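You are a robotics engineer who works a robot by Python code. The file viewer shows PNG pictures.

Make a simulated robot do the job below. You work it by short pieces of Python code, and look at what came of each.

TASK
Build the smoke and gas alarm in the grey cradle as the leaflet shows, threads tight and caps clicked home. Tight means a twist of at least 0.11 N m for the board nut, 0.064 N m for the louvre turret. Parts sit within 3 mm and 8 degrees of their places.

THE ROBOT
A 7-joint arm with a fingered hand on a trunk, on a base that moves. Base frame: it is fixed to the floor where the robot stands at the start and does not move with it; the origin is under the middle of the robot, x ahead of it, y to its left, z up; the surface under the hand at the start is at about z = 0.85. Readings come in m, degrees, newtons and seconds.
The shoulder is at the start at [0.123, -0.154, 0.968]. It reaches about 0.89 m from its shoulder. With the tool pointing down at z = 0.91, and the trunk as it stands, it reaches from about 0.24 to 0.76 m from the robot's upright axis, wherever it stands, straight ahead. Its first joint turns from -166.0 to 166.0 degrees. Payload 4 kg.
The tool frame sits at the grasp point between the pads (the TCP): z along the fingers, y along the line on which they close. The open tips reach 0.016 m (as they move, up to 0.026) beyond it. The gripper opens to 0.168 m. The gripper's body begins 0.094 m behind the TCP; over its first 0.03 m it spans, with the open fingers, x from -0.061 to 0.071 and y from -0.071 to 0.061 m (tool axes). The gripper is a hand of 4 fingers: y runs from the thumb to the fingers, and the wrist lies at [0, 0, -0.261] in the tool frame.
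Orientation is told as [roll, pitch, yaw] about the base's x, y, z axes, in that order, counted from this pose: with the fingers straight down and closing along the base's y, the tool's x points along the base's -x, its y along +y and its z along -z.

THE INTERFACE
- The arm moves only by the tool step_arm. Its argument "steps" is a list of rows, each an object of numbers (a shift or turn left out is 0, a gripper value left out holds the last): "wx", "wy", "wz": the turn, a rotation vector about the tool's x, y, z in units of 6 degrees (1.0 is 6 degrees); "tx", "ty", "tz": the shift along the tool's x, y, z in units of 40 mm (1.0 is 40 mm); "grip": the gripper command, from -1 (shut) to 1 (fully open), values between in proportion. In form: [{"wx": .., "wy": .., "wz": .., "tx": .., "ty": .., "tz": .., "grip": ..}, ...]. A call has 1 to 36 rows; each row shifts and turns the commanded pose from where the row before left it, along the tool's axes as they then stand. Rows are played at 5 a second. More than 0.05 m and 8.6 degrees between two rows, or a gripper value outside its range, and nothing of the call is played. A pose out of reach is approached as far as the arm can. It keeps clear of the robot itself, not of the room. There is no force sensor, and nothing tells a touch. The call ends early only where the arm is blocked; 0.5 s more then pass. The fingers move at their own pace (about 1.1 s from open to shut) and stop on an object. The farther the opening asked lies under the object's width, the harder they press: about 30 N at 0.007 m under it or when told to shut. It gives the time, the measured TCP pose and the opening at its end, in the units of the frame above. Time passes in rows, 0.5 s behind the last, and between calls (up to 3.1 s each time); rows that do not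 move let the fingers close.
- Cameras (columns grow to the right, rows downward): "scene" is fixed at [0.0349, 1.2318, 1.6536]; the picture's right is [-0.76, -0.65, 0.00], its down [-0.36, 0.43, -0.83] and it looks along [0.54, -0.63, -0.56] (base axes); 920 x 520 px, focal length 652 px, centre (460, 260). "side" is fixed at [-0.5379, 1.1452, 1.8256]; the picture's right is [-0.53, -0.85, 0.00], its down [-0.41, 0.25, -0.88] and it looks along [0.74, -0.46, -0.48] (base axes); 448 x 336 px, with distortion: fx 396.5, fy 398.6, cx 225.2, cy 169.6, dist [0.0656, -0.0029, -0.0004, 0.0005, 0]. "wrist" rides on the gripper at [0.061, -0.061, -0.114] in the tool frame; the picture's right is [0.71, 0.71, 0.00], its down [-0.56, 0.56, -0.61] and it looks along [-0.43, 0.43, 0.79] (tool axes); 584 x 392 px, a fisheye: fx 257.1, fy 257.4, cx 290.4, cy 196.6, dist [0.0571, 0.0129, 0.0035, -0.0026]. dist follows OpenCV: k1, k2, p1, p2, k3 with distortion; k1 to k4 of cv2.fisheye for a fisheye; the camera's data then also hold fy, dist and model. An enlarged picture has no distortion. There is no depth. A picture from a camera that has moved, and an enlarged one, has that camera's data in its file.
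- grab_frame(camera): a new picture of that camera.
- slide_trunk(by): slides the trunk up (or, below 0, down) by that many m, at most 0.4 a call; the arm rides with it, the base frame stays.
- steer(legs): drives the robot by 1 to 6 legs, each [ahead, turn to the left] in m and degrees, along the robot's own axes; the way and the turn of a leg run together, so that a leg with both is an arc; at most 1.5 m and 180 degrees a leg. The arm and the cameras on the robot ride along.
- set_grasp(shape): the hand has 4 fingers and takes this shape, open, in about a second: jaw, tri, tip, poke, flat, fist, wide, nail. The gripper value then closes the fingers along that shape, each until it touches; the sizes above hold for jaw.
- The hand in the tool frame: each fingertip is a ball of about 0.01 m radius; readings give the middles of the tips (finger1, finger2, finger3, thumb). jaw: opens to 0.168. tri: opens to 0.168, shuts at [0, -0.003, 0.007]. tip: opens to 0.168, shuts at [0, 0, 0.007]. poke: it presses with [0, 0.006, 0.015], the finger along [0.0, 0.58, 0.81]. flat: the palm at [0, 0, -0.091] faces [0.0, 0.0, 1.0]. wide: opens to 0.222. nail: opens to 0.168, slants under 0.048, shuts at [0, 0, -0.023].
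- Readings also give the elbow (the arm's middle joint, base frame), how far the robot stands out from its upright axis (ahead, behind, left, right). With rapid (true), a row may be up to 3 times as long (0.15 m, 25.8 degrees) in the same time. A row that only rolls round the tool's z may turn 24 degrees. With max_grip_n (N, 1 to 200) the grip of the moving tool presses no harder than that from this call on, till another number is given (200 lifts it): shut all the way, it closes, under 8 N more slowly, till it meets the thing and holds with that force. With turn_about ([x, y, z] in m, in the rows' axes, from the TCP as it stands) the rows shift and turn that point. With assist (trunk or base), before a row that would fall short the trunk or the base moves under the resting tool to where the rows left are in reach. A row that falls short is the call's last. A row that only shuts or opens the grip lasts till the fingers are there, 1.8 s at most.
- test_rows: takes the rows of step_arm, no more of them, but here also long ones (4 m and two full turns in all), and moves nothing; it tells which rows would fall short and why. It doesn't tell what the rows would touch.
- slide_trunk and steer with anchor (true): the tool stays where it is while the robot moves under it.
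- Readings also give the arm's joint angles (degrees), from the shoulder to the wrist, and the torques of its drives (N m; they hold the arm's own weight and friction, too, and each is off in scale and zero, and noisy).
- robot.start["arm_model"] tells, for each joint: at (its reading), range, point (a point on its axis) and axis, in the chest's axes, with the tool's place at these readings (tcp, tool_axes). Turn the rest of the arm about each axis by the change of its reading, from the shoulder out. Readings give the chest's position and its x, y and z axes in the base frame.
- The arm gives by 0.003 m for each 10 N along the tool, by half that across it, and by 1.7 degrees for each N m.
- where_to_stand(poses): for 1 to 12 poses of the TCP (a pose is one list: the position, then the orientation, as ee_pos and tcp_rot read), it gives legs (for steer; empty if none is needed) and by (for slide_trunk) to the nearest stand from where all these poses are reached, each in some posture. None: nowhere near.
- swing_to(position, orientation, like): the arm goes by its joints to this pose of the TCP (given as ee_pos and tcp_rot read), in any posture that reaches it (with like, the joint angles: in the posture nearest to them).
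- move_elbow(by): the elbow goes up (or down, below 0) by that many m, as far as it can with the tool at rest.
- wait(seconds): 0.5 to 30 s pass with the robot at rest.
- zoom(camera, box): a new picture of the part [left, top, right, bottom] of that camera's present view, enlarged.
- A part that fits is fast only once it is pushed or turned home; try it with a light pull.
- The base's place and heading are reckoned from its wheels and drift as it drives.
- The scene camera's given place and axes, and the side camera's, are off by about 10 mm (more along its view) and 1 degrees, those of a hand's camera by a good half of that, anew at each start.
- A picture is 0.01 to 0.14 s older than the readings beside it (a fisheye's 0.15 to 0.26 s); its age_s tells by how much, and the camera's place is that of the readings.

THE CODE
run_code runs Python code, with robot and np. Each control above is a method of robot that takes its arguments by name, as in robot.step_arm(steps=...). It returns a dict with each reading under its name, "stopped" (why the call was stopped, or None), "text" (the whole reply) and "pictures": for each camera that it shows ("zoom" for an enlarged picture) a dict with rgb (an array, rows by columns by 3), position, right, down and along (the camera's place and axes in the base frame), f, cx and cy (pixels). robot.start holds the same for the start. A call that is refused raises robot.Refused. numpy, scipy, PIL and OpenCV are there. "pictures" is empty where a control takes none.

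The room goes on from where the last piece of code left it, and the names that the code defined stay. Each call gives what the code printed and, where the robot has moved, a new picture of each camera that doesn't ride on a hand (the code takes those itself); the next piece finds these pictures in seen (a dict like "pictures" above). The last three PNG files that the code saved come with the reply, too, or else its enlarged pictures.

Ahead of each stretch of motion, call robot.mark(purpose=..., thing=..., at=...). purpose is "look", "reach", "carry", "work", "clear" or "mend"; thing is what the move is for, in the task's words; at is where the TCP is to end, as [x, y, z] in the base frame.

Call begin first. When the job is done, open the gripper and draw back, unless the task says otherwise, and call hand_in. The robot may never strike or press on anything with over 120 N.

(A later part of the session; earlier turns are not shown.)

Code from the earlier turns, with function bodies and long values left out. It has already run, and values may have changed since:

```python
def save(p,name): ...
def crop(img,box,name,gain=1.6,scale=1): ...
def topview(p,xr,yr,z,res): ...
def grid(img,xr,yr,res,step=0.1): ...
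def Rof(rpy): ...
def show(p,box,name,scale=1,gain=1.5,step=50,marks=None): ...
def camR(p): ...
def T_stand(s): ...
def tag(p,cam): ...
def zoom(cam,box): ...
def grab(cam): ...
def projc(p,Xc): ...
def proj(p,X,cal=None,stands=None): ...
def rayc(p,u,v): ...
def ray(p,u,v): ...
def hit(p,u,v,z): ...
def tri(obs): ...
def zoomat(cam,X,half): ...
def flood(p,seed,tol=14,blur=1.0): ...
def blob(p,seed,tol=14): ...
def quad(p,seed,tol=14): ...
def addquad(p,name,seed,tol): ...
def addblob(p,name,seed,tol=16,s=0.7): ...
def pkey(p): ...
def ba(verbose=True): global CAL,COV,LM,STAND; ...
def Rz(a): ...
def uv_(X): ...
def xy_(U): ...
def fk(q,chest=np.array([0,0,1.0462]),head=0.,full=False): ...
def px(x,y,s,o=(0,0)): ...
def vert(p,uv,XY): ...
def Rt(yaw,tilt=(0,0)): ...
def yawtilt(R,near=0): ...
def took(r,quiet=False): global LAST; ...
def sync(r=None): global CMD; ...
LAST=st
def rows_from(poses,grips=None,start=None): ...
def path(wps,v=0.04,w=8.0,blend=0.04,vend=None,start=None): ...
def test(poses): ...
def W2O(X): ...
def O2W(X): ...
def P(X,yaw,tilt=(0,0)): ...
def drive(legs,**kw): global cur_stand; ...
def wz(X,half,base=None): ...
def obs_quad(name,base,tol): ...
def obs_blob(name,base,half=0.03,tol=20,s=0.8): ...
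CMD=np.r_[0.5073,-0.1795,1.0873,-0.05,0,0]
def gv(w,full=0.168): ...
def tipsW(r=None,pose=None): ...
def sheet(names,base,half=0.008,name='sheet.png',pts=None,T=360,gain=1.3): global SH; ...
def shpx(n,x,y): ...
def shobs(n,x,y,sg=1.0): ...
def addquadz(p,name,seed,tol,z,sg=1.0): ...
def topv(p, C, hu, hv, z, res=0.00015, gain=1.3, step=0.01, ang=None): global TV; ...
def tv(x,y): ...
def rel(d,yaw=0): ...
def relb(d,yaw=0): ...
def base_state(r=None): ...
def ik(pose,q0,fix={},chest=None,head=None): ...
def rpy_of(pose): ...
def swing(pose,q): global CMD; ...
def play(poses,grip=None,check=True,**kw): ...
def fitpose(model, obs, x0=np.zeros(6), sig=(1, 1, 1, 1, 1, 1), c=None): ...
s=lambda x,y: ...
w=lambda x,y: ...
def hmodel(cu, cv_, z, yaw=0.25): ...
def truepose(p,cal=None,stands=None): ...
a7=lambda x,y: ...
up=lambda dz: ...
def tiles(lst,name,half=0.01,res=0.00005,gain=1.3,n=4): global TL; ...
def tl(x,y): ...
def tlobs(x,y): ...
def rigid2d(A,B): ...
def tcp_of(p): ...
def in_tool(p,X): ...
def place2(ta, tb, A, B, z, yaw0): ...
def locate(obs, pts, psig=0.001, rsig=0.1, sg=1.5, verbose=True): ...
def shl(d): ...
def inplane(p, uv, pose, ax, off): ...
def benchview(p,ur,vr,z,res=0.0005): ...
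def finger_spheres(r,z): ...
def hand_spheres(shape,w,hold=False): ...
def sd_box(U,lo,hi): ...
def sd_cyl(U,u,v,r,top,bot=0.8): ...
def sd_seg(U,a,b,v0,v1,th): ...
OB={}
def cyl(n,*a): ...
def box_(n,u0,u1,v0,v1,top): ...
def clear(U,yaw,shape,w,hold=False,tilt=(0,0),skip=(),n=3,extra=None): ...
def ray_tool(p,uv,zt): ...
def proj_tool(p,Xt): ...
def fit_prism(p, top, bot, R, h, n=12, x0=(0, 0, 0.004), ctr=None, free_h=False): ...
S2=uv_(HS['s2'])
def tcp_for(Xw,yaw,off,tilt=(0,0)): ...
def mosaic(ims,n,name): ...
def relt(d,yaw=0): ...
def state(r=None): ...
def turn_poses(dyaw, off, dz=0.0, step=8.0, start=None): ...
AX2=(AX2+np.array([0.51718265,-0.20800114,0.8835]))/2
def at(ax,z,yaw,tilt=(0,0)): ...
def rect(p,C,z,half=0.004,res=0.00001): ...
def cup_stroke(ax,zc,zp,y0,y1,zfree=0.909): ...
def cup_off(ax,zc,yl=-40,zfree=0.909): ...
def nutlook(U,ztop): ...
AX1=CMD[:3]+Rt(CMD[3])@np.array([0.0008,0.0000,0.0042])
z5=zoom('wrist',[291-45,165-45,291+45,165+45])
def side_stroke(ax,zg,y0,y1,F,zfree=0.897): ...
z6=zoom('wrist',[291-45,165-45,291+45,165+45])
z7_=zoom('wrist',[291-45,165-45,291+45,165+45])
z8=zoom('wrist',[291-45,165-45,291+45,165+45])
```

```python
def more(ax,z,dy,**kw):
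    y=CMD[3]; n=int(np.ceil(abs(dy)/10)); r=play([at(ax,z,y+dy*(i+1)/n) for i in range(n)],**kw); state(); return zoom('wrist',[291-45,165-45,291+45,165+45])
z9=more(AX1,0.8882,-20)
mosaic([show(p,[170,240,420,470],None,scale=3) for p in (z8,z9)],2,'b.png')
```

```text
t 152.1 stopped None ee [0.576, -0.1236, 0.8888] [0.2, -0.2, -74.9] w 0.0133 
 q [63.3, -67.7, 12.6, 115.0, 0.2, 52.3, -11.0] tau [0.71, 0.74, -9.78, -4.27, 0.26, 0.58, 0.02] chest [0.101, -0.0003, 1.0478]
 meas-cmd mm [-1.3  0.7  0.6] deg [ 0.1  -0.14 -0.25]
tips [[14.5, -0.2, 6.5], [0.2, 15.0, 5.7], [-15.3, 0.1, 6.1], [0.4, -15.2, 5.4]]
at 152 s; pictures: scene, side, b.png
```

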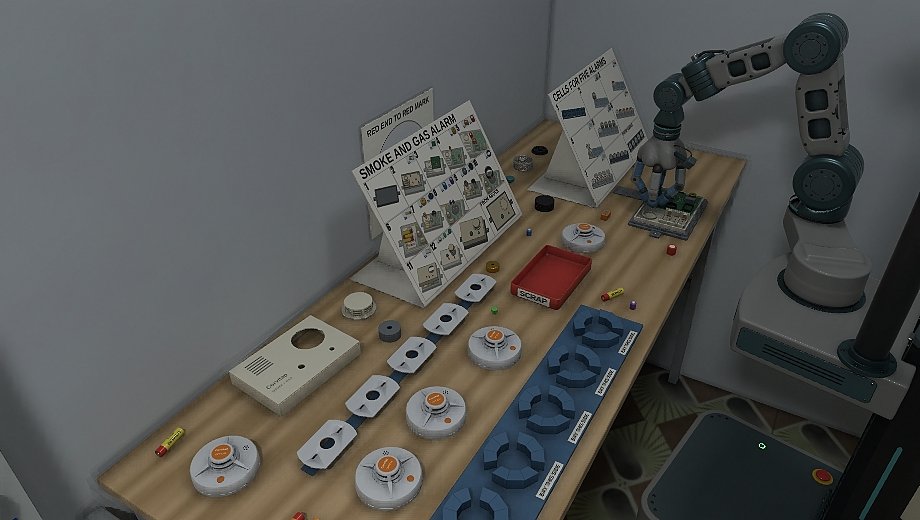

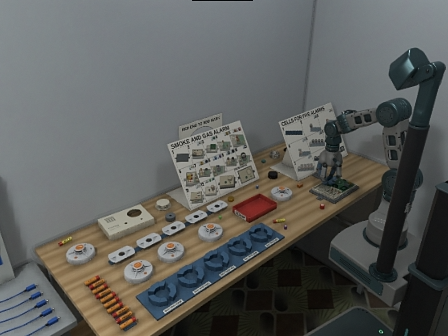

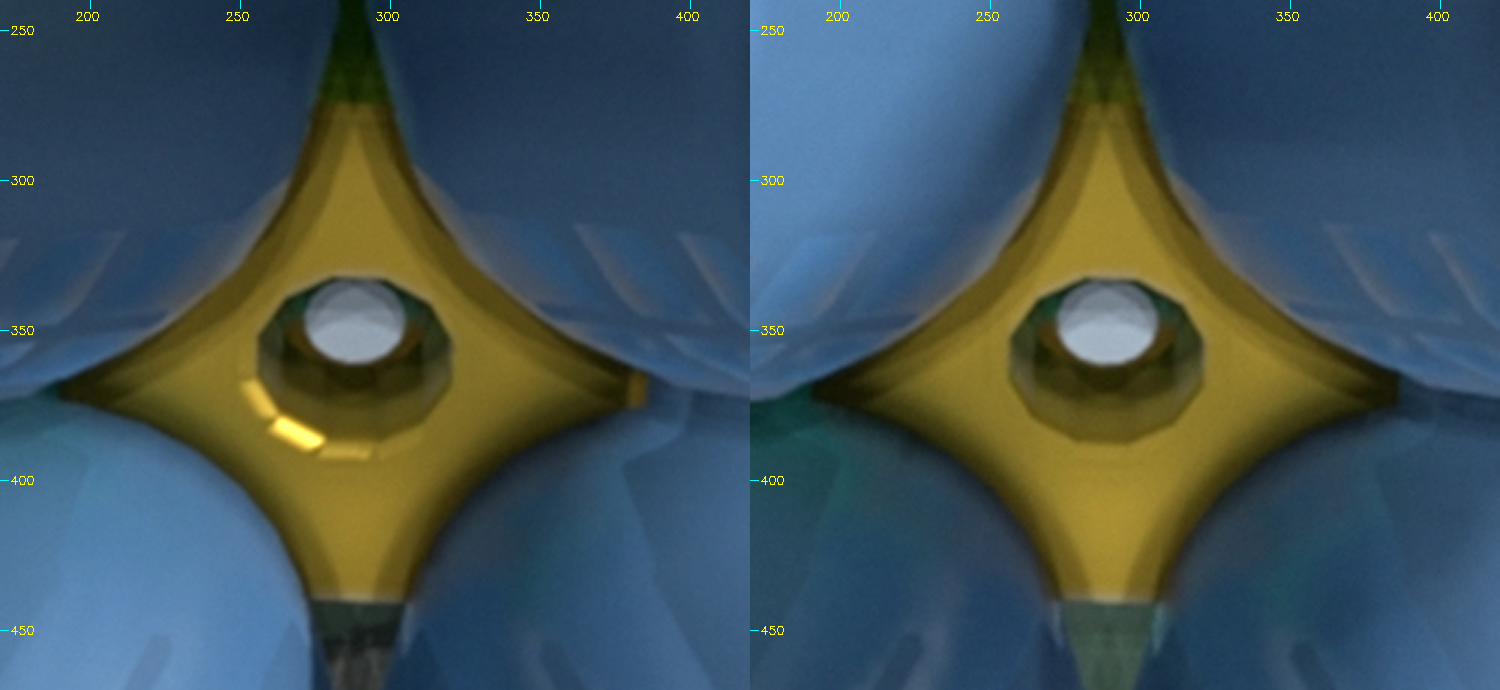

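```python
z10=more(AX1,0.8882,-45)
mosaic([show(p,[170,240,420,470],None,scale=3) for p in (z9,z10)],2,'b.png')
```

```text
t 153.5 stopped None ee [0.5761, -0.1235, 0.8889] [0.0, 0.0, -120.1] w 0.0133 
 q [64.1, -68.5, 13.5, 114.1, -0.1, 52.4, 34.5] tau [0.38, -0.19, -10.38, -5.15, -0.01, 0.02, 0.0] chest [0.1009, -0.0006, 1.0497]
 meas-cmd mm [-1.2  0.8  0.7] deg [-0.1  0.   0. ]
tips [[14.5, -0.2, 6.5], [0.2, 15.0, 5.7], [-15.3, 0.1, 6.1], [0.4, -15.2, 5.4]]
at 154 s; pictures: scene, side, b.png
```

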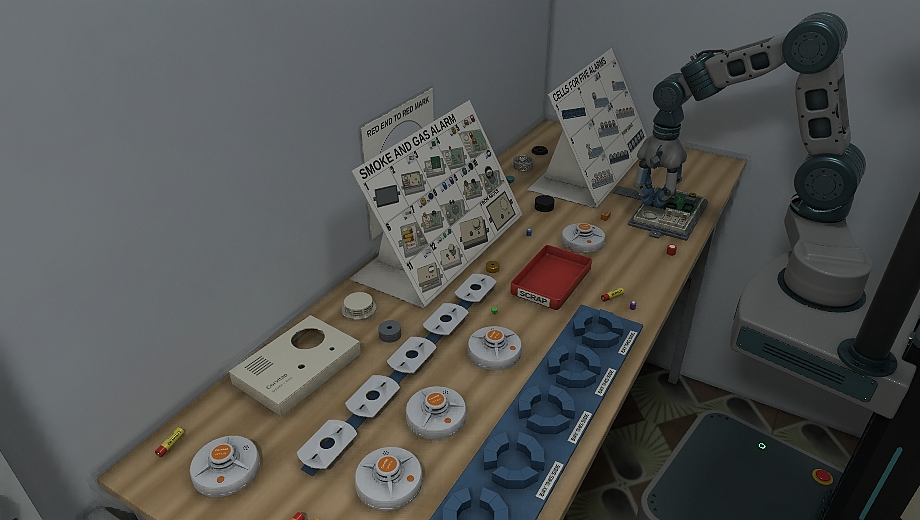

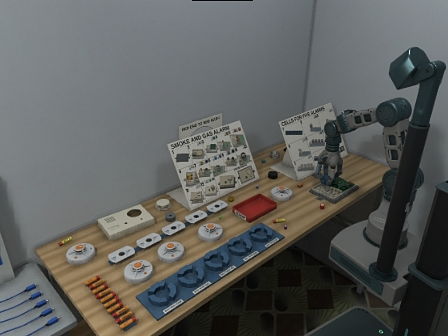

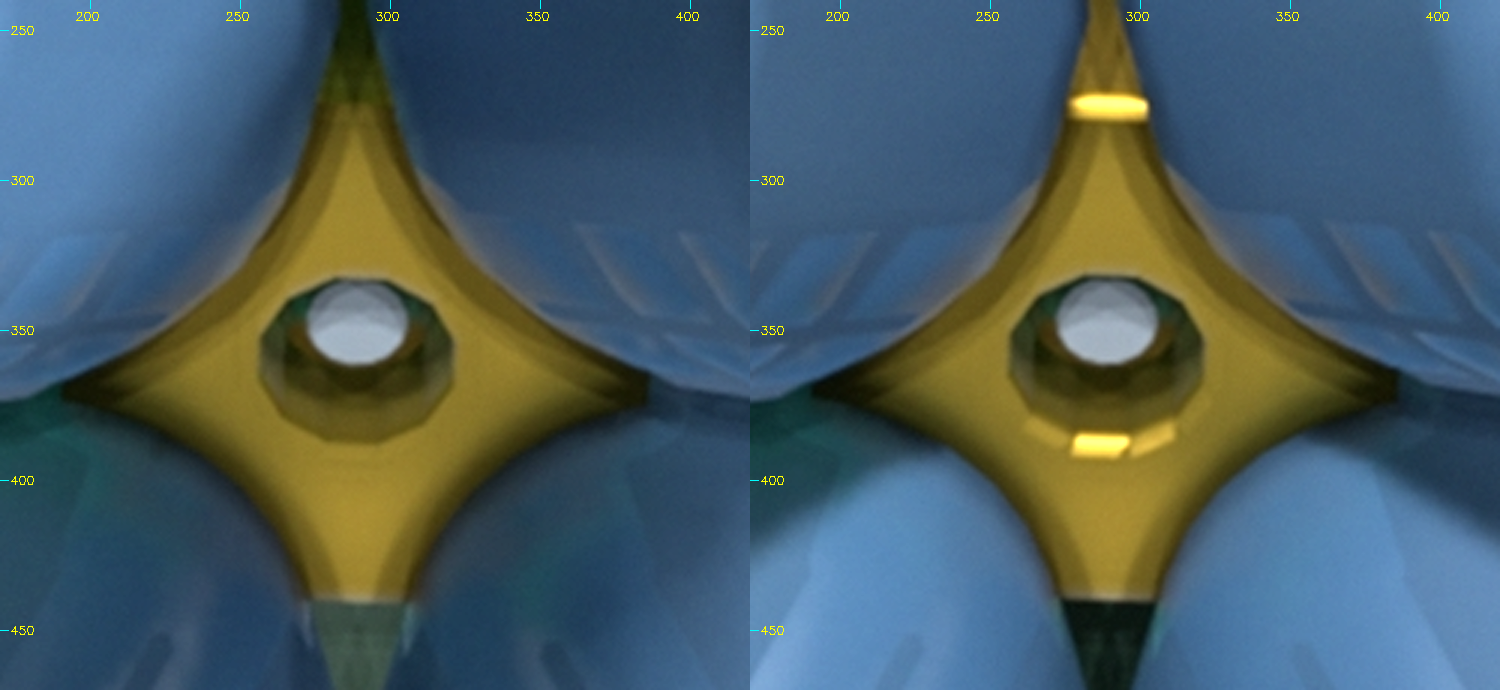

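```python
z11=more(AX1,0.8880,-8); z11=more(AX1,0.8880,-37) if False else z11
```

```text
t 154.1 stopped None ee [0.5761, -0.1235, 0.8888] [0.0, 0.0, -127.8] w 0.0133 
 q [63.5, -67.8, 13.1, 114.6, -0.1, 52.3, 42.0] tau [0.1, 0.42, -10.3, -4.67, -0.07, -0.05, 0.0] chest [0.101, -0.0006, 1.0497]
 meas-cmd mm [-1.2  0.8  0.8] deg [0.2 0.  0. ]
tips [[14.5, -0.2, 6.5], [0.2, 15.0, 5.7], [-15.3, 0.1, 6.1], [0.4, -15.2, 5.4]]
at 154 s; pictures: scene, side, 520_zoom.png
```

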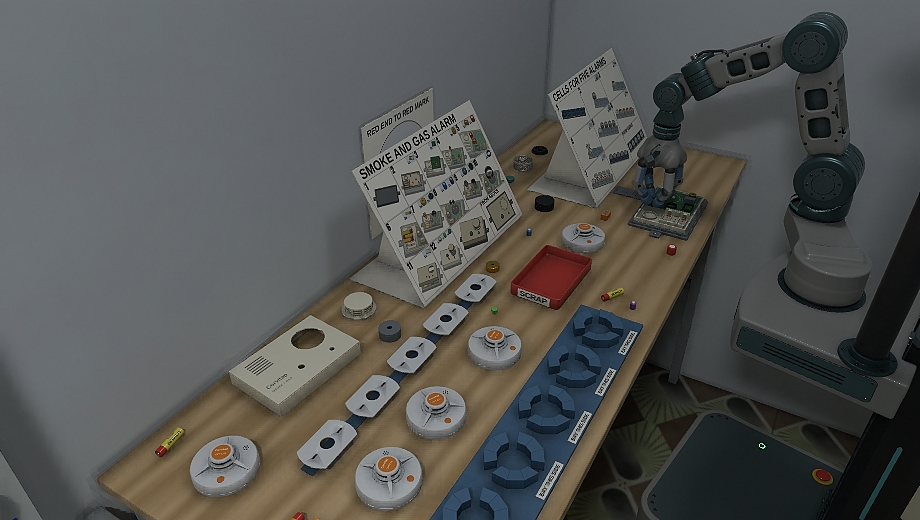

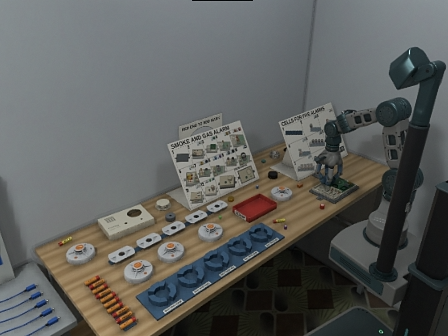

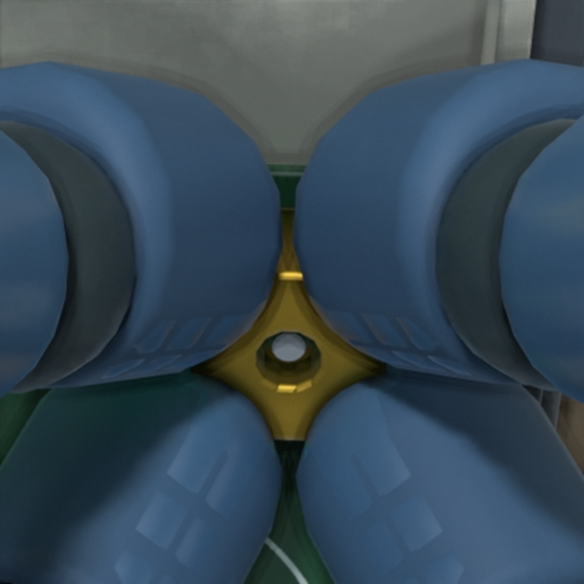

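```python
z12=more(AX1,0.8880,-67)
mosaic([show(p,[170,240,420,470],None,scale=3) for p in (z11,z12)],2,'b.png')
```

```text
t 155.8 stopped None ee [0.5764, -0.1235, 0.889] [-0.2, 0.0, 165.1] w 0.0133 
 q [59.4, -62.6, 10.9, 117.3, -0.4, 51.7, 108.3] tau [-0.09, 0.57, -9.43, -5.08, 0.04, -0.04, 0.04] chest [0.1009, -0.0009, 1.0481]
 meas-cmd mm [-0.9  0.8  1. ] deg [ 0.1   0.19 -0.05]
tips [[14.5, -0.2, 6.5], [0.2, 15.0, 5.7], [-15.3, 0.1, 6.1], [0.4, -15.2, 5.4]]
at 156 s; pictures: scene, side, b.png
```

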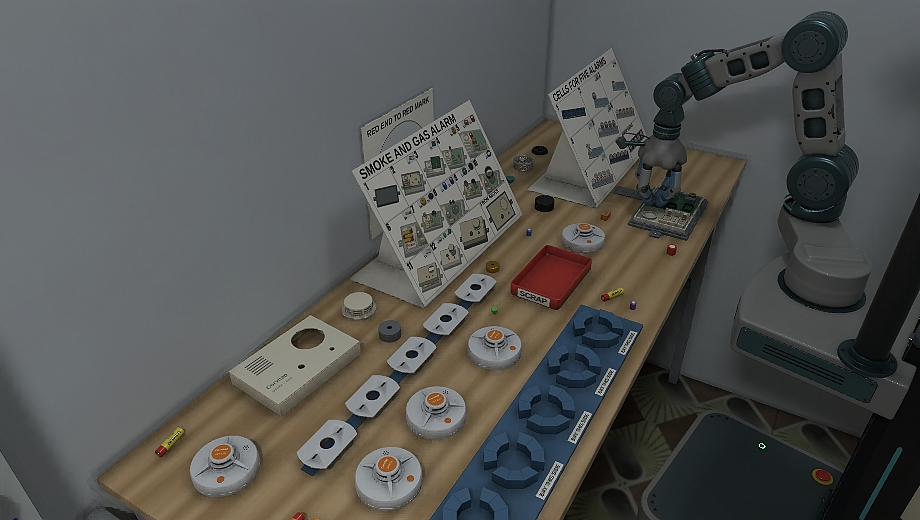

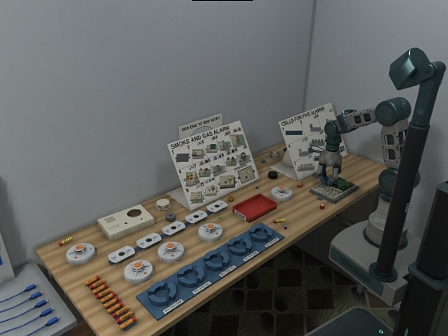

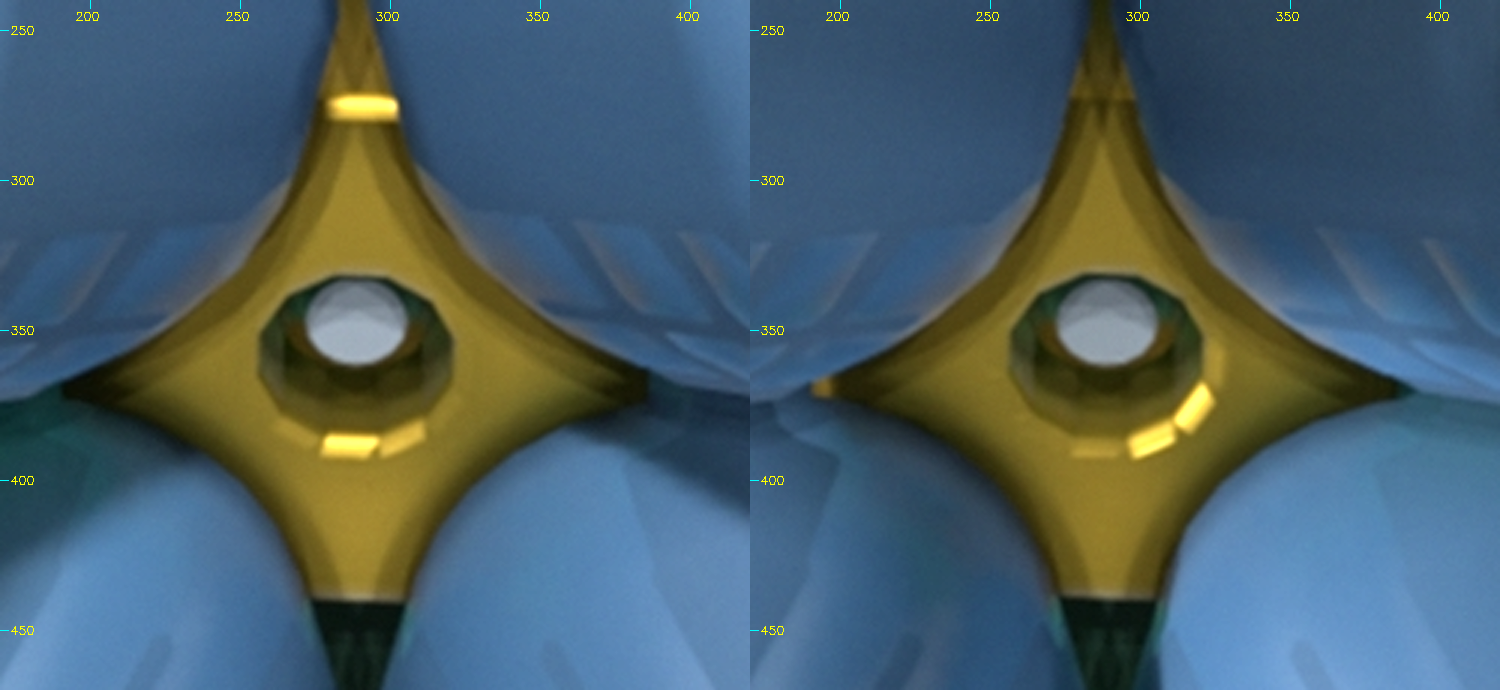

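```python
z13=more(AX1,0.8880,-35); print(LAST["joints allow a turn about the tool's z of"])
mosaic([show(p,[170,240,420,470],None,scale=3) for p in (z12,z13)],2,'b.png')
```

```text
t 157.0 stopped None ee [0.5762, -0.1238, 0.8888] [-0.2, -0.2, 130.0] w 0.0132 
 q [55.6, -57.7, 9.0, 119.8, -0.4, 51.1, 142.4] tau [1.38, 0.49, -8.58, -3.82, 0.61, 0.64, 0.05] chest [0.1013, -0.0005, 1.0483]
 meas-cmd mm [-1.1  0.5  0.8] deg [-0.    0.28 -0.02]
tips [[14.5, -0.2, 6.5], [0.2, 15.0, 5.7], [-15.3, 0.1, 6.1], [0.4, -15.2, 5.4]]
[30.0, -310.0]
at 157 s; pictures: scene, side, b.png
```

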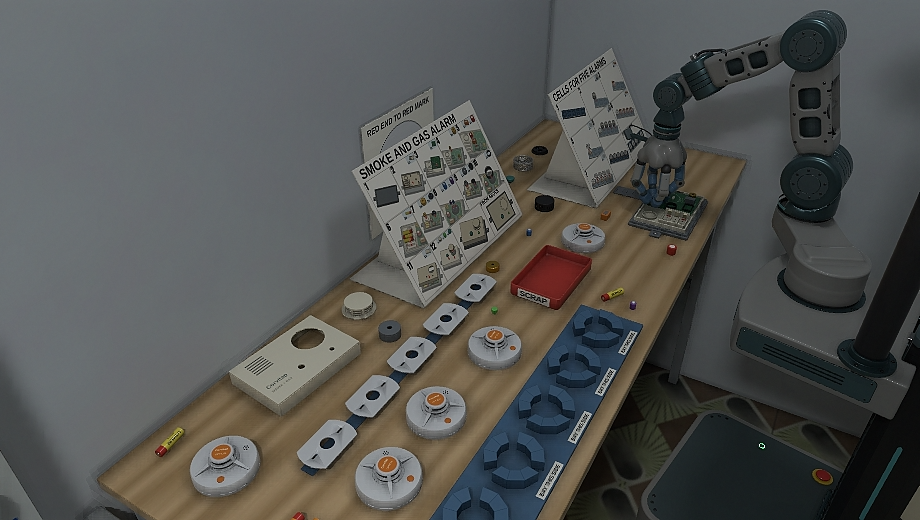

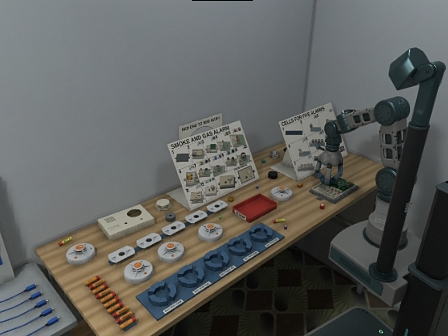

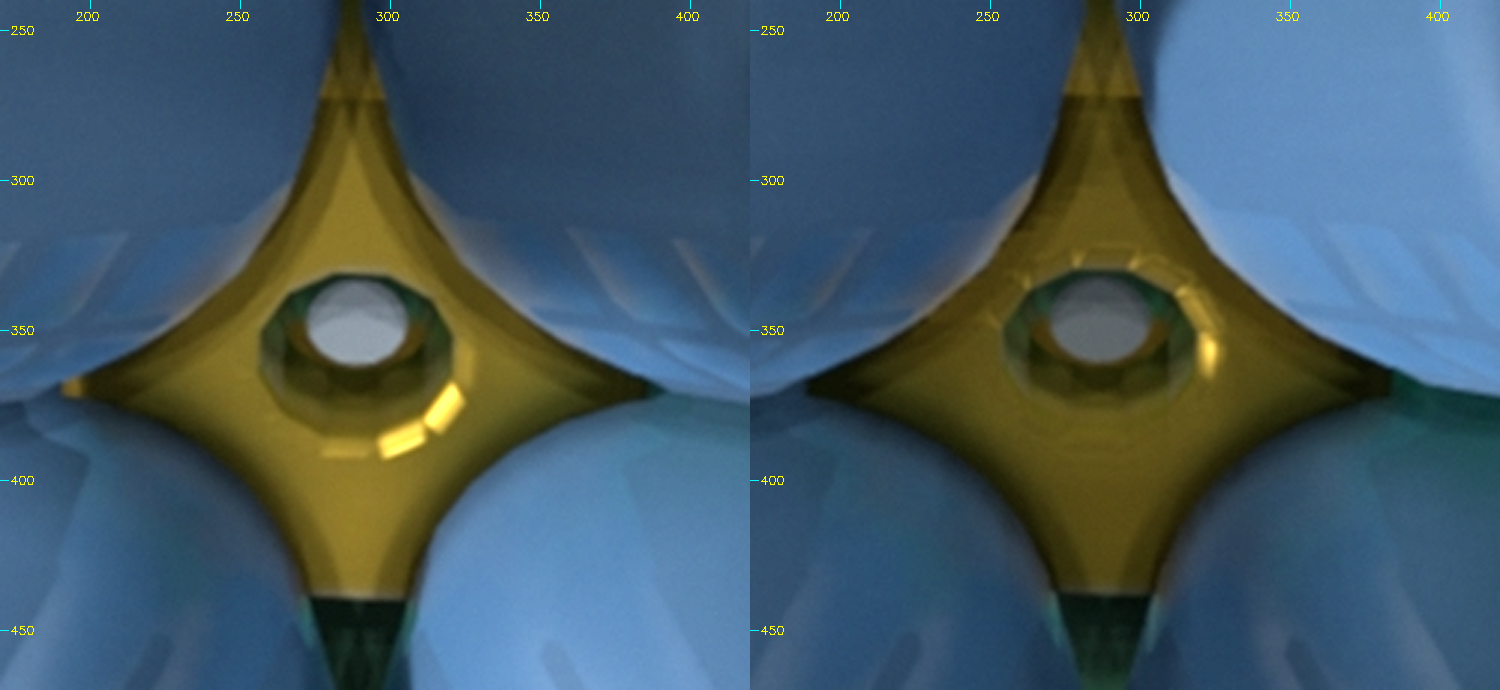

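```python
r=side_stroke(AX1,0.8878,-35,-110,14)
z14_=zoom('wrist',[291-45,165-45,291+45,165+45]); mosaic([show(p,[170,240,420,470],None,scale=3) for p in (z13,z14_)],2,'b.png')
```

```text
t 162.7 stopped None ee [0.5777, -0.1236, 0.8896] [-0.2, 0.1, -109.7] w 0.0151 
 q [62.5, -66.6, 12.6, 115.0, -0.2, 52.6, 23.8] tau [0.62, 0.19, -9.37, -4.76, 0.09, 0.28, 0.3] chest [0.1011, -0.0008, 1.0484]
 meas-cmd mm [0.4 0.7 1.8] deg [0.3  0.16 0.15]
tips [[14.8, -0.5, 5.7], [0.4, 15.4, 6.2], [-14.6, 0.1, 5.8], [-0.6, -14.9, 5.8]]
at 163 s; pictures: scene, side, b.png
```

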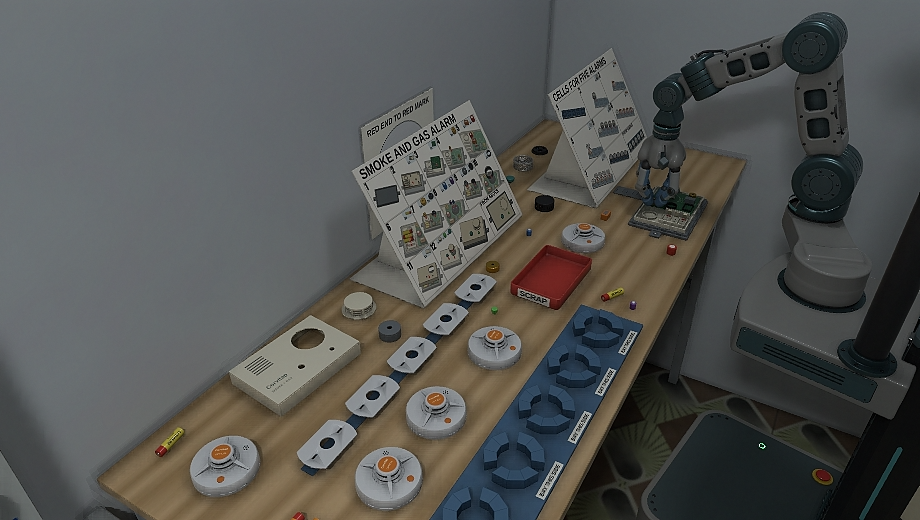

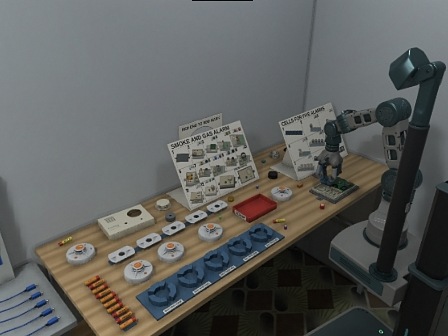

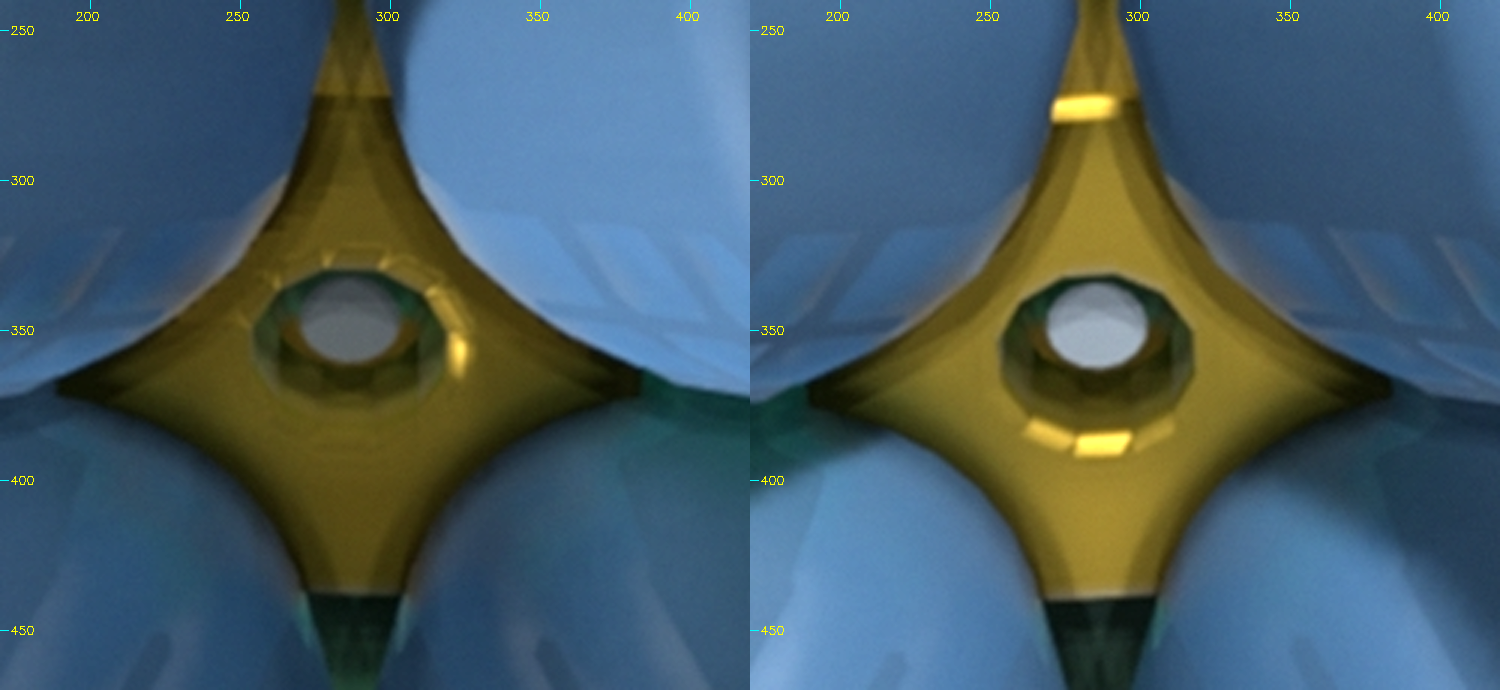

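```python
cyl('nut1',0.5473,-0.2185,0.009,0.8843); OB.pop('stud1',None); OB.pop('stud2',None)
_hs=hand_spheres
def hand_spheres(shape,w,hold=False):
    r=w/2+0.0095; z=0.007 if r<0.094 else 0.007-(r-0.094)*0.66
    F=[(r,z)]*4
    if shape=='tip': F=[(0.0976,0.006),(r,z),(0.0976,0.006),(r,z)] if hold else [(0.124,-0.0125),(r,z),(0.124,-0.0125),(r,z)]
    S=[];N=[]
    for (rr,zz),d,nm in zip(F,[(1,0),(0,1),(-1,0),(0,-1)],['f1','f2','f3','th']):
        for i,(a,b,c) in enumerate(finger_spheres(rr,zz)): S.append([a*d[0],a*d[1],b,c]); N.append(nm+str(i))
    if shape=='tip' and hold:
        for d,nm in (((1,0),'f1'),((-1,0),'f3')):
            for i,(a,b,c) in enumerate(finger_spheres(0.1097,0.0005)): S.append([a*d[0],a*d[1],b,c]); N.append(nm+'b'+str(i))
    for t in np.arange(8)*np.pi/4: S.append([.04*np.cos(t),.04*np.sin(t),-.113,.023]); N.append('palm')
    for zz,c in [(-.135,.047),(-.17,.036),(-.2,.036),(-.23,.038),(-.261,.046)]: S.append([0,0,zz,c]); N.append('wrist')
    S.append([.064,-.064,-.124,.023]); N.append('cam')
    return np.array(S),N
for y in range(-55,-110,-5):
    print(y,clear([S2[0],S2[1],0.890],y,'tip',0.012,hold=True,skip=('nut2','board'),n=3))
```

```text
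-55 [(0.1, 'relay', 'f28'), (1.3, 'wallN', 'th8'), (3.7, 'wallR', 'th8')]
-60 [(1.1, 'wallN', 'th8'), (1.8, 'relay', 'f28'), (4.8, 'wallR', 'th8')]
-65 [(-1.2, 'bayR', 'f19'), (-0.5, 'wallN', 'f19'), (3.5, 'relay', 'f28')]
-70 [(-3.3, 'bayR', 'f19'), (0.8, 'wallN', 'th8'), (4.0, 'ribs', 'f19')]
-75 [(-2.4, 'bayR', 'f19'), (0.7, 'wallN', 'th8'), (3.5, 'ribs', 'f19')]
-80 [(-2.1, 'bayR', 'f19'), (0.7, 'wallN', 'th8'), (3.3, 'ribs', 'f19')]
-85 [(-2.4, 'bayR', 'f19'), (0.7, 'wallN', 'th8'), (3.4, 'ribs', 'f19')]
-90 [(-3.2, 'bayR', 'f19'), (0.8, 'wallN', 'th8'), (3.9, 'ribs', 'f19')]
-95 [(-4.5, 'bayR', 'f19'), (0.9, 'wallN', 'th8'), (3.3, 'relay', 'th8')]
-100 [(-5.6, 'bayR', 'f19'), (1.1, 'wallN', 'th8'), (1.6, 'relay', 'th8')]
-105 [(-4.9, 'bayR', 'f19'), (-0.1, 'relay', 'th8'), (0.5, 'csock', 'f19')]
at 163 s; pictures: none, as the robot has not moved
```

```python
robot.mark(purpose='clear',thing='board nut',at=[float(AX1[0]),float(AX1[1]),0.915])
ps=[CMD.copy()]+path([at(AX1,0.905,-108),at((AX1+AX2)/2,0.918,-85),at(AX2,0.917,-62)],v=0.03,blend=0.02)
play(ps,grip=gv(0.023),max_grip_n=200,quiet=True)
took(robot.set_grasp(shape='tip'),True)
robot.mark(purpose='reach',thing='board nut',at=[float(AX2[0]),float(AX2[1]),0.889])
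ps=[at(AX2,z_,-62) for z_ in (0.9165,0.916,0.915,0.912,0.908,0.904)]
r=play(ps,grip=gv(0.024)); state()
z=zoom('wrist',[291-45,165-45,291+45,165+45]); show(z,[0,0,584,584],'b.png',scale=1.5)
```

```text
t 170.1 stopped None ee [0.5155, -0.2072, 0.9044] [-0.2, 0.1, -61.9] w 0.024 
 q [75.1, -66.7, 6.3, 119.6, 0.1, 54.3, -36.5] tau [0.33, 0.26, -8.79, -5.74, -0.09, -0.03, -0.06] chest [0.1012, -0.0008, 1.0484]
 meas-cmd mm [-1.6  0.9  0.4] deg [ 0.1  -0.01  0.22]
tips [[123.8, -0.3, -13.2], [0.1, 20.3, 5.8], [-123.6, 0.6, -13.1], [0.0, -21.4, 7.3]]
at 170 s; pictures: scene, side, b.png
```

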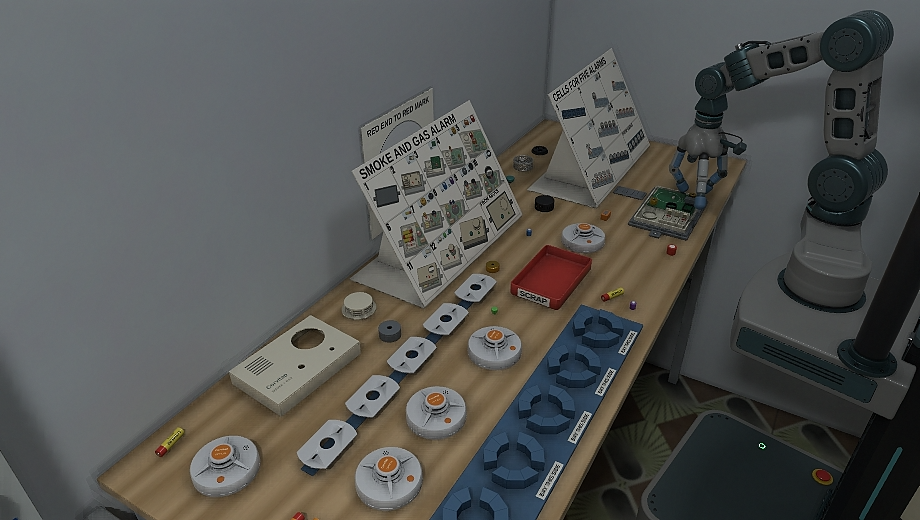

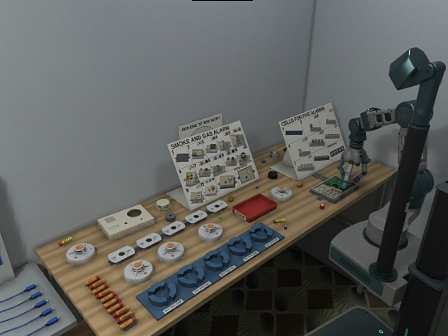

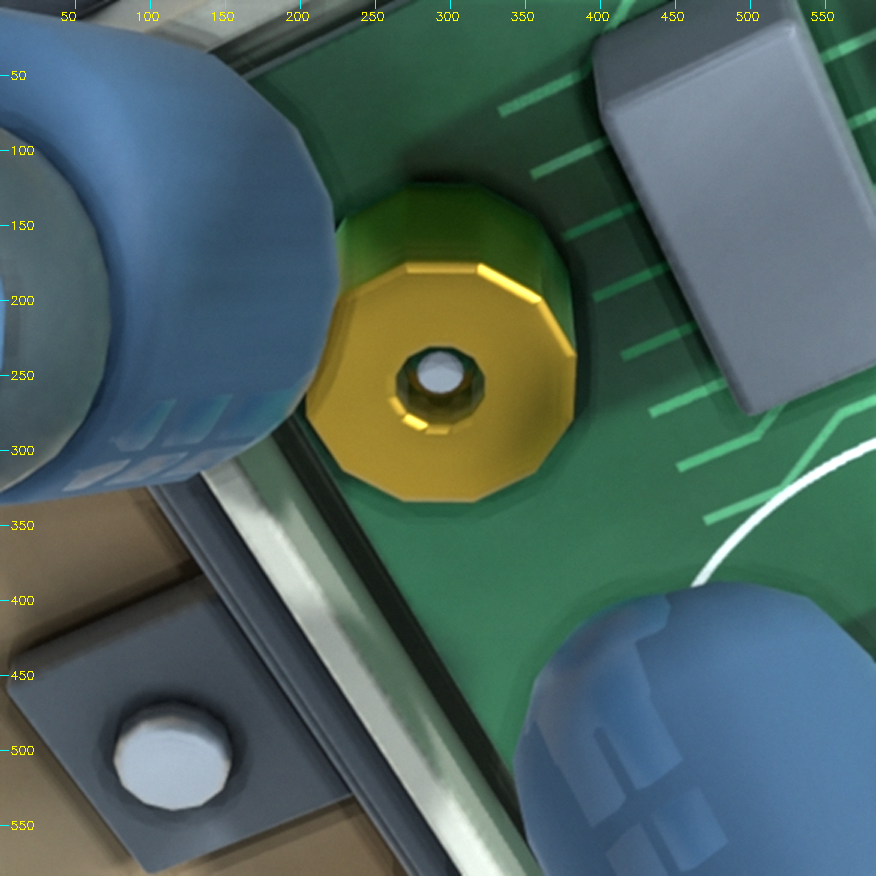

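```python
o=ray_tool(z,(440/1.5,385/1.5),0.904+0.0005-0.8835); print(o*1000)
AX2n=CMD[:3]+Rt(CMD[3])@o
robot.mark(purpose='work',thing='board nut',at=[float(AX2n[0]),float(AX2n[1]),0.889])
ps=[at(AX2n,0.898,-62),at(AX2n,0.8925,-62),at(AX2n,0.8893,-62),at(AX2n,0.8888,-62),at(AX2n,0.8888,-62)]
r=play(ps,grip=[gv(0.021),gv(0.021),gv(0.021),gv(0.012),gv(0.012)]); state()
za=zoom('wrist',[291-45,165-45,291+45,165+45])
zb=more(AX2n,0.8888,-20)
mosaic([show(p,[150,200,450,480],None,scale=2.8) for p in (za,zb)],2,'b.png')
```

```text
[ 1.50927287 -0.79497509 21.        ]
t 172.4 stopped None ee [0.5145, -0.2053, 0.8922] [0.0, 0.1, -61.9] w 0.0185 
 q [75.1, -67.0, 7.4, 121.2, -0.1, 51.5, -36.3] tau [1.41, 1.0, -7.01, -4.3, 0.68, -0.21, -0.02] chest [0.1008, -0.0004, 1.0484]
 meas-cmd mm [-1.2  1.8  3.4] deg [0.1  0.09 0.05]
tips [[108.9, -0.1, 0.5], [0.6, 8.9, 1.8], [-108.3, 1.1, 0.6], [-0.6, -10.1, 2.2]]
t 173.3 stopped None ee [0.5165, -0.2052, 0.8927] [0.5, 0.1, -81.7] w 0.018 
 q [77.2, -69.3, 8.2, 120.0, -0.1, 51.4, -16.2] tau [1.13, 0.59, -6.44, -2.79, 0.24, 0.28, -0.01] chest [0.1008, -0.0005, 1.0485]
 meas-cmd mm [0.8 1.9 3.9] deg [ 0.3   0.17 -0.48]
tips [[108.9, -0.1, 0.5], [0.6, 8.9, 1.8], [-108.3, 1.1, 0.6], [-0.6, -10.1, 2.2]]
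at 173 s; pictures: scene, side, b.png
```

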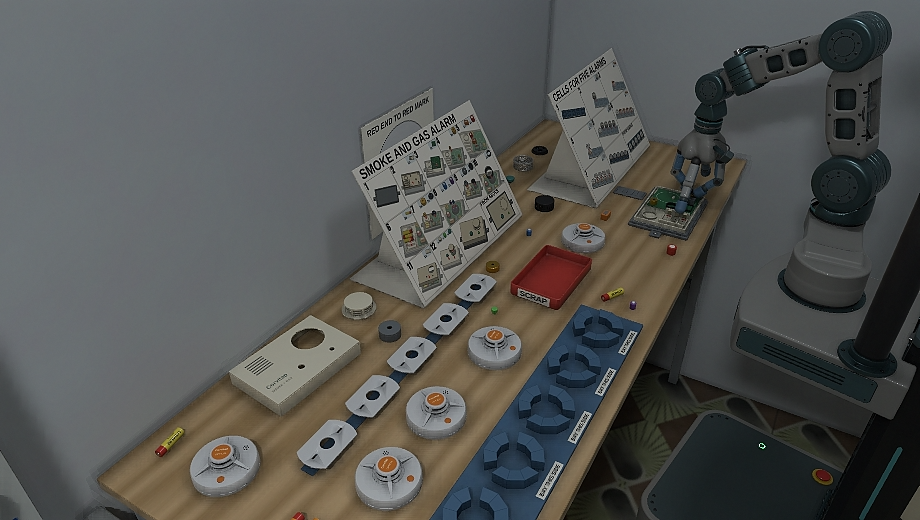

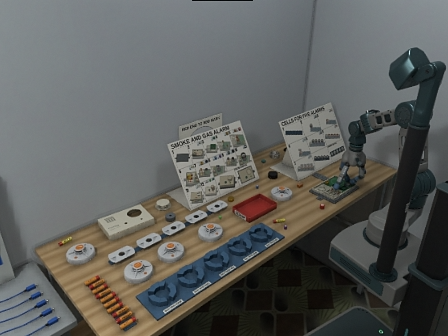

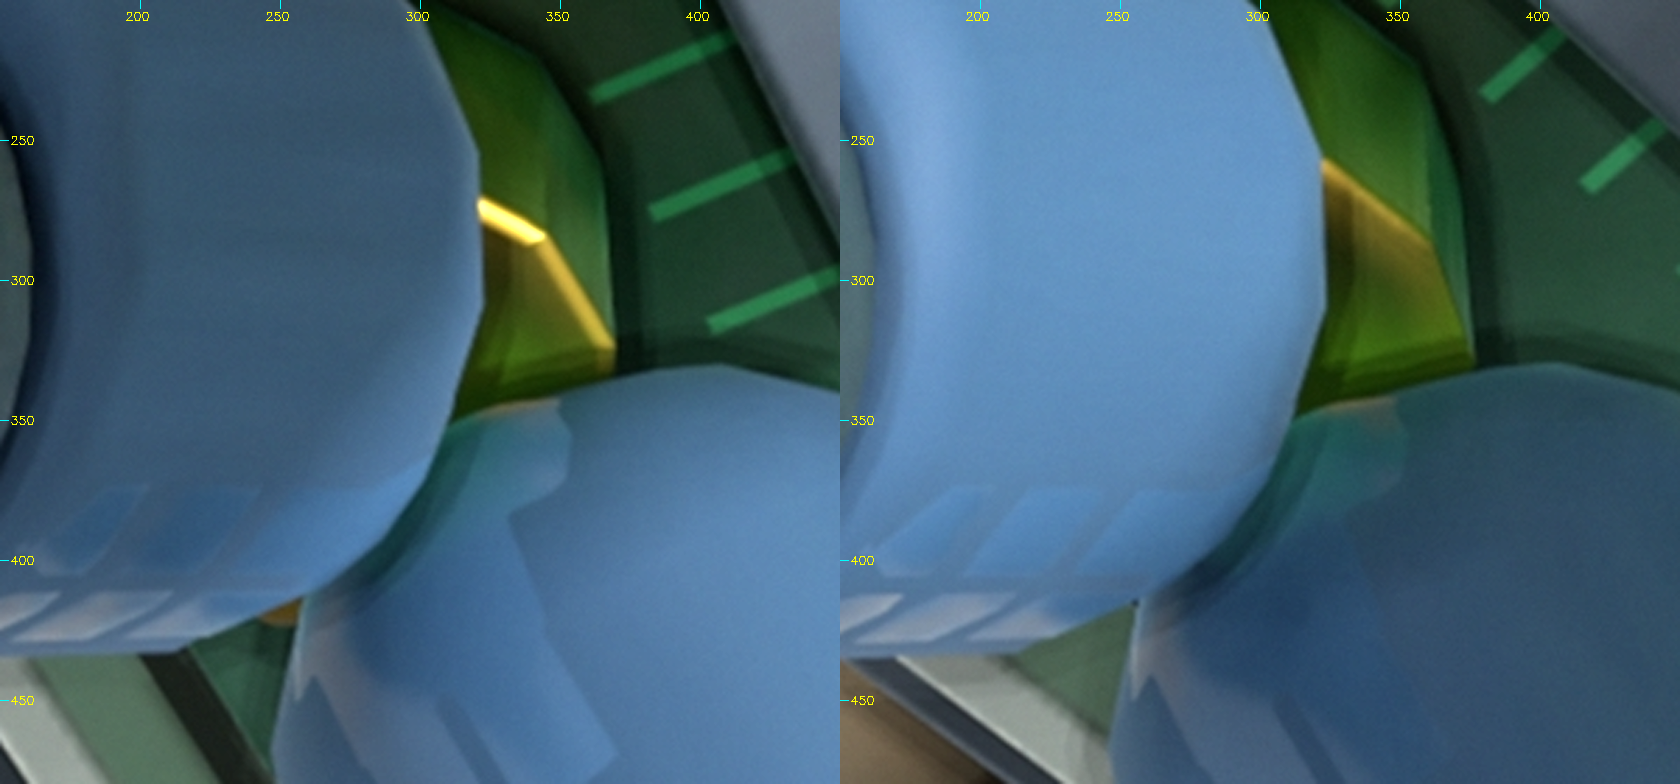

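```python
robot.mark(purpose='mend',thing='board nut',at=[float(AX2n[0]),float(AX2n[1]),0.8875])
AX2m=(AX2n+AX2)/2
ps=[at(AX2m,0.893,-80),at(AX2m,0.894,-72),at(AX2m,0.893,-64),at(AX2m,0.889,-62),at(AX2m,0.8868,-62)]
r=play(ps,grip=[gv(0.020)]*5,max_grip_n=200); state()
za=zoom('wrist',[291-45,165-45,291+45,165+45])
r=play([CMD.copy()],grip=-1,max_grip_n=14); state()
zb=zoom('wrist',[291-45,165-45,291+45,165+45])
mosaic([show(p,[150,200,450,480],None,scale=2.8) for p in (za,zb)],2,'b.png')
```

```text
t 174.6 stopped None ee [0.5163, -0.2077, 0.8868] [0.1, 0.1, -62.0] w 0.0209 
 q [77.7, -69.6, 9.2, 119.8, -0.2, 51.0, -36.1] tau [-0.07, 0.08, -8.79, -4.81, 0.1, 0.0, 0.04] chest [0.1011, -0.0008, 1.0485]
 meas-cmd mm [-0.1 -0.1  0. ] deg [-0.    0.14 -0.04]
tips [[124.8, 0.5, -11.9], [0.1, 19.7, 7.3], [-123.3, 0.5, -13.3], [-0.6, -19.3, 5.8]]
t 175.7 stopped None ee [0.5167, -0.2077, 0.8863] [0.1, 0.1, -62.1] w 0.0165 
 q [77.7, -69.6, 9.3, 119.9, -0.2, 50.8, -35.9] tau [0.55, -0.04, -9.46, -4.97, -0.11, 0.22, 0.01] chest [0.1012, -0.0008, 1.0485]
 meas-cmd mm [ 0.3 -0.1 -0.5] deg [-0.1   0.14 -0.04]
tips [[113.6, -0.2, -2.9], [0.1, 16.1, 6.7], [-112.9, -0.6, -4.3], [0.5, -15.4, 5.8]]
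at 176 s; pictures: scene, side, b.png
```

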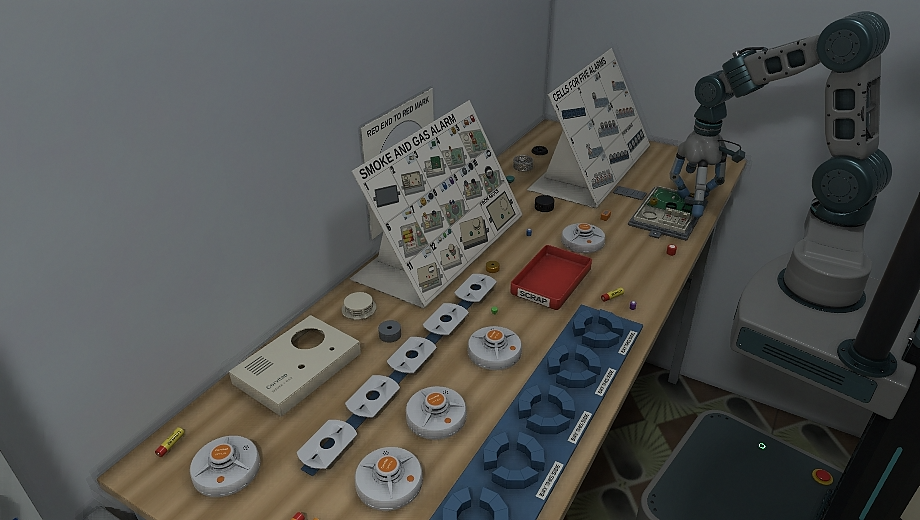

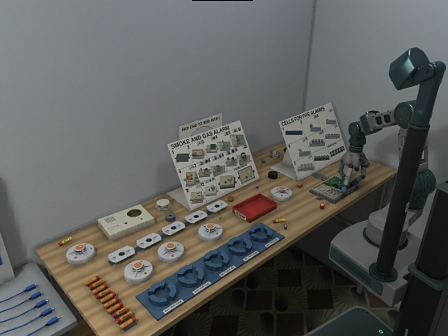

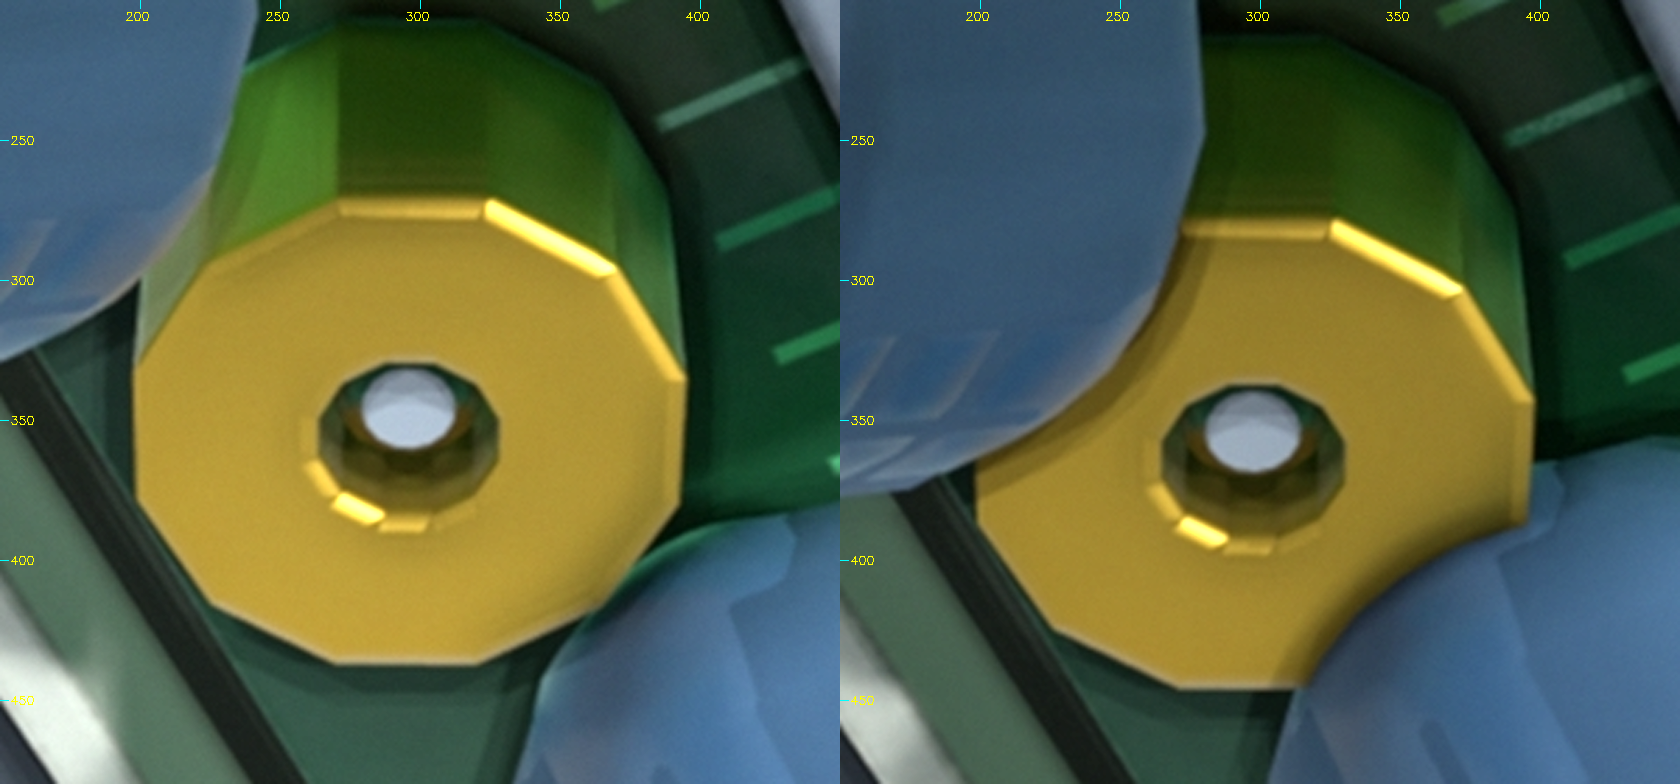

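```python
robot.mark(purpose='work',thing='board nut',at=[float(x) for x in CMD[:3]])
zc=more(AX2m,0.8868,-18)
mosaic([show(p,[150,200,450,480],None,scale=2.8) for p in (zb,zc)],2,'b.png')
```

```text
t 176.9 stopped None ee [0.5167, -0.2072, 0.8864] [0.0, -0.1, -79.8] w 0.0164 
 q [76.0, -67.9, 8.4, 120.9, 0.0, 50.6, -18.5] tau [0.94, 0.35, -9.79, -5.58, 0.13, -0.03, 0.03] chest [0.1012, -0.0009, 1.0485]
 meas-cmd mm [ 0.3  0.4 -0.4] deg [ 0.2  -0.1  -0.02]
tips [[100.2, 0.0, 4.0], [0.2, 14.4, 6.0], [-96.4, 0.8, 4.8], [0.5, -15.4, 5.8]]
at 177 s; pictures: scene, side, b.png
```

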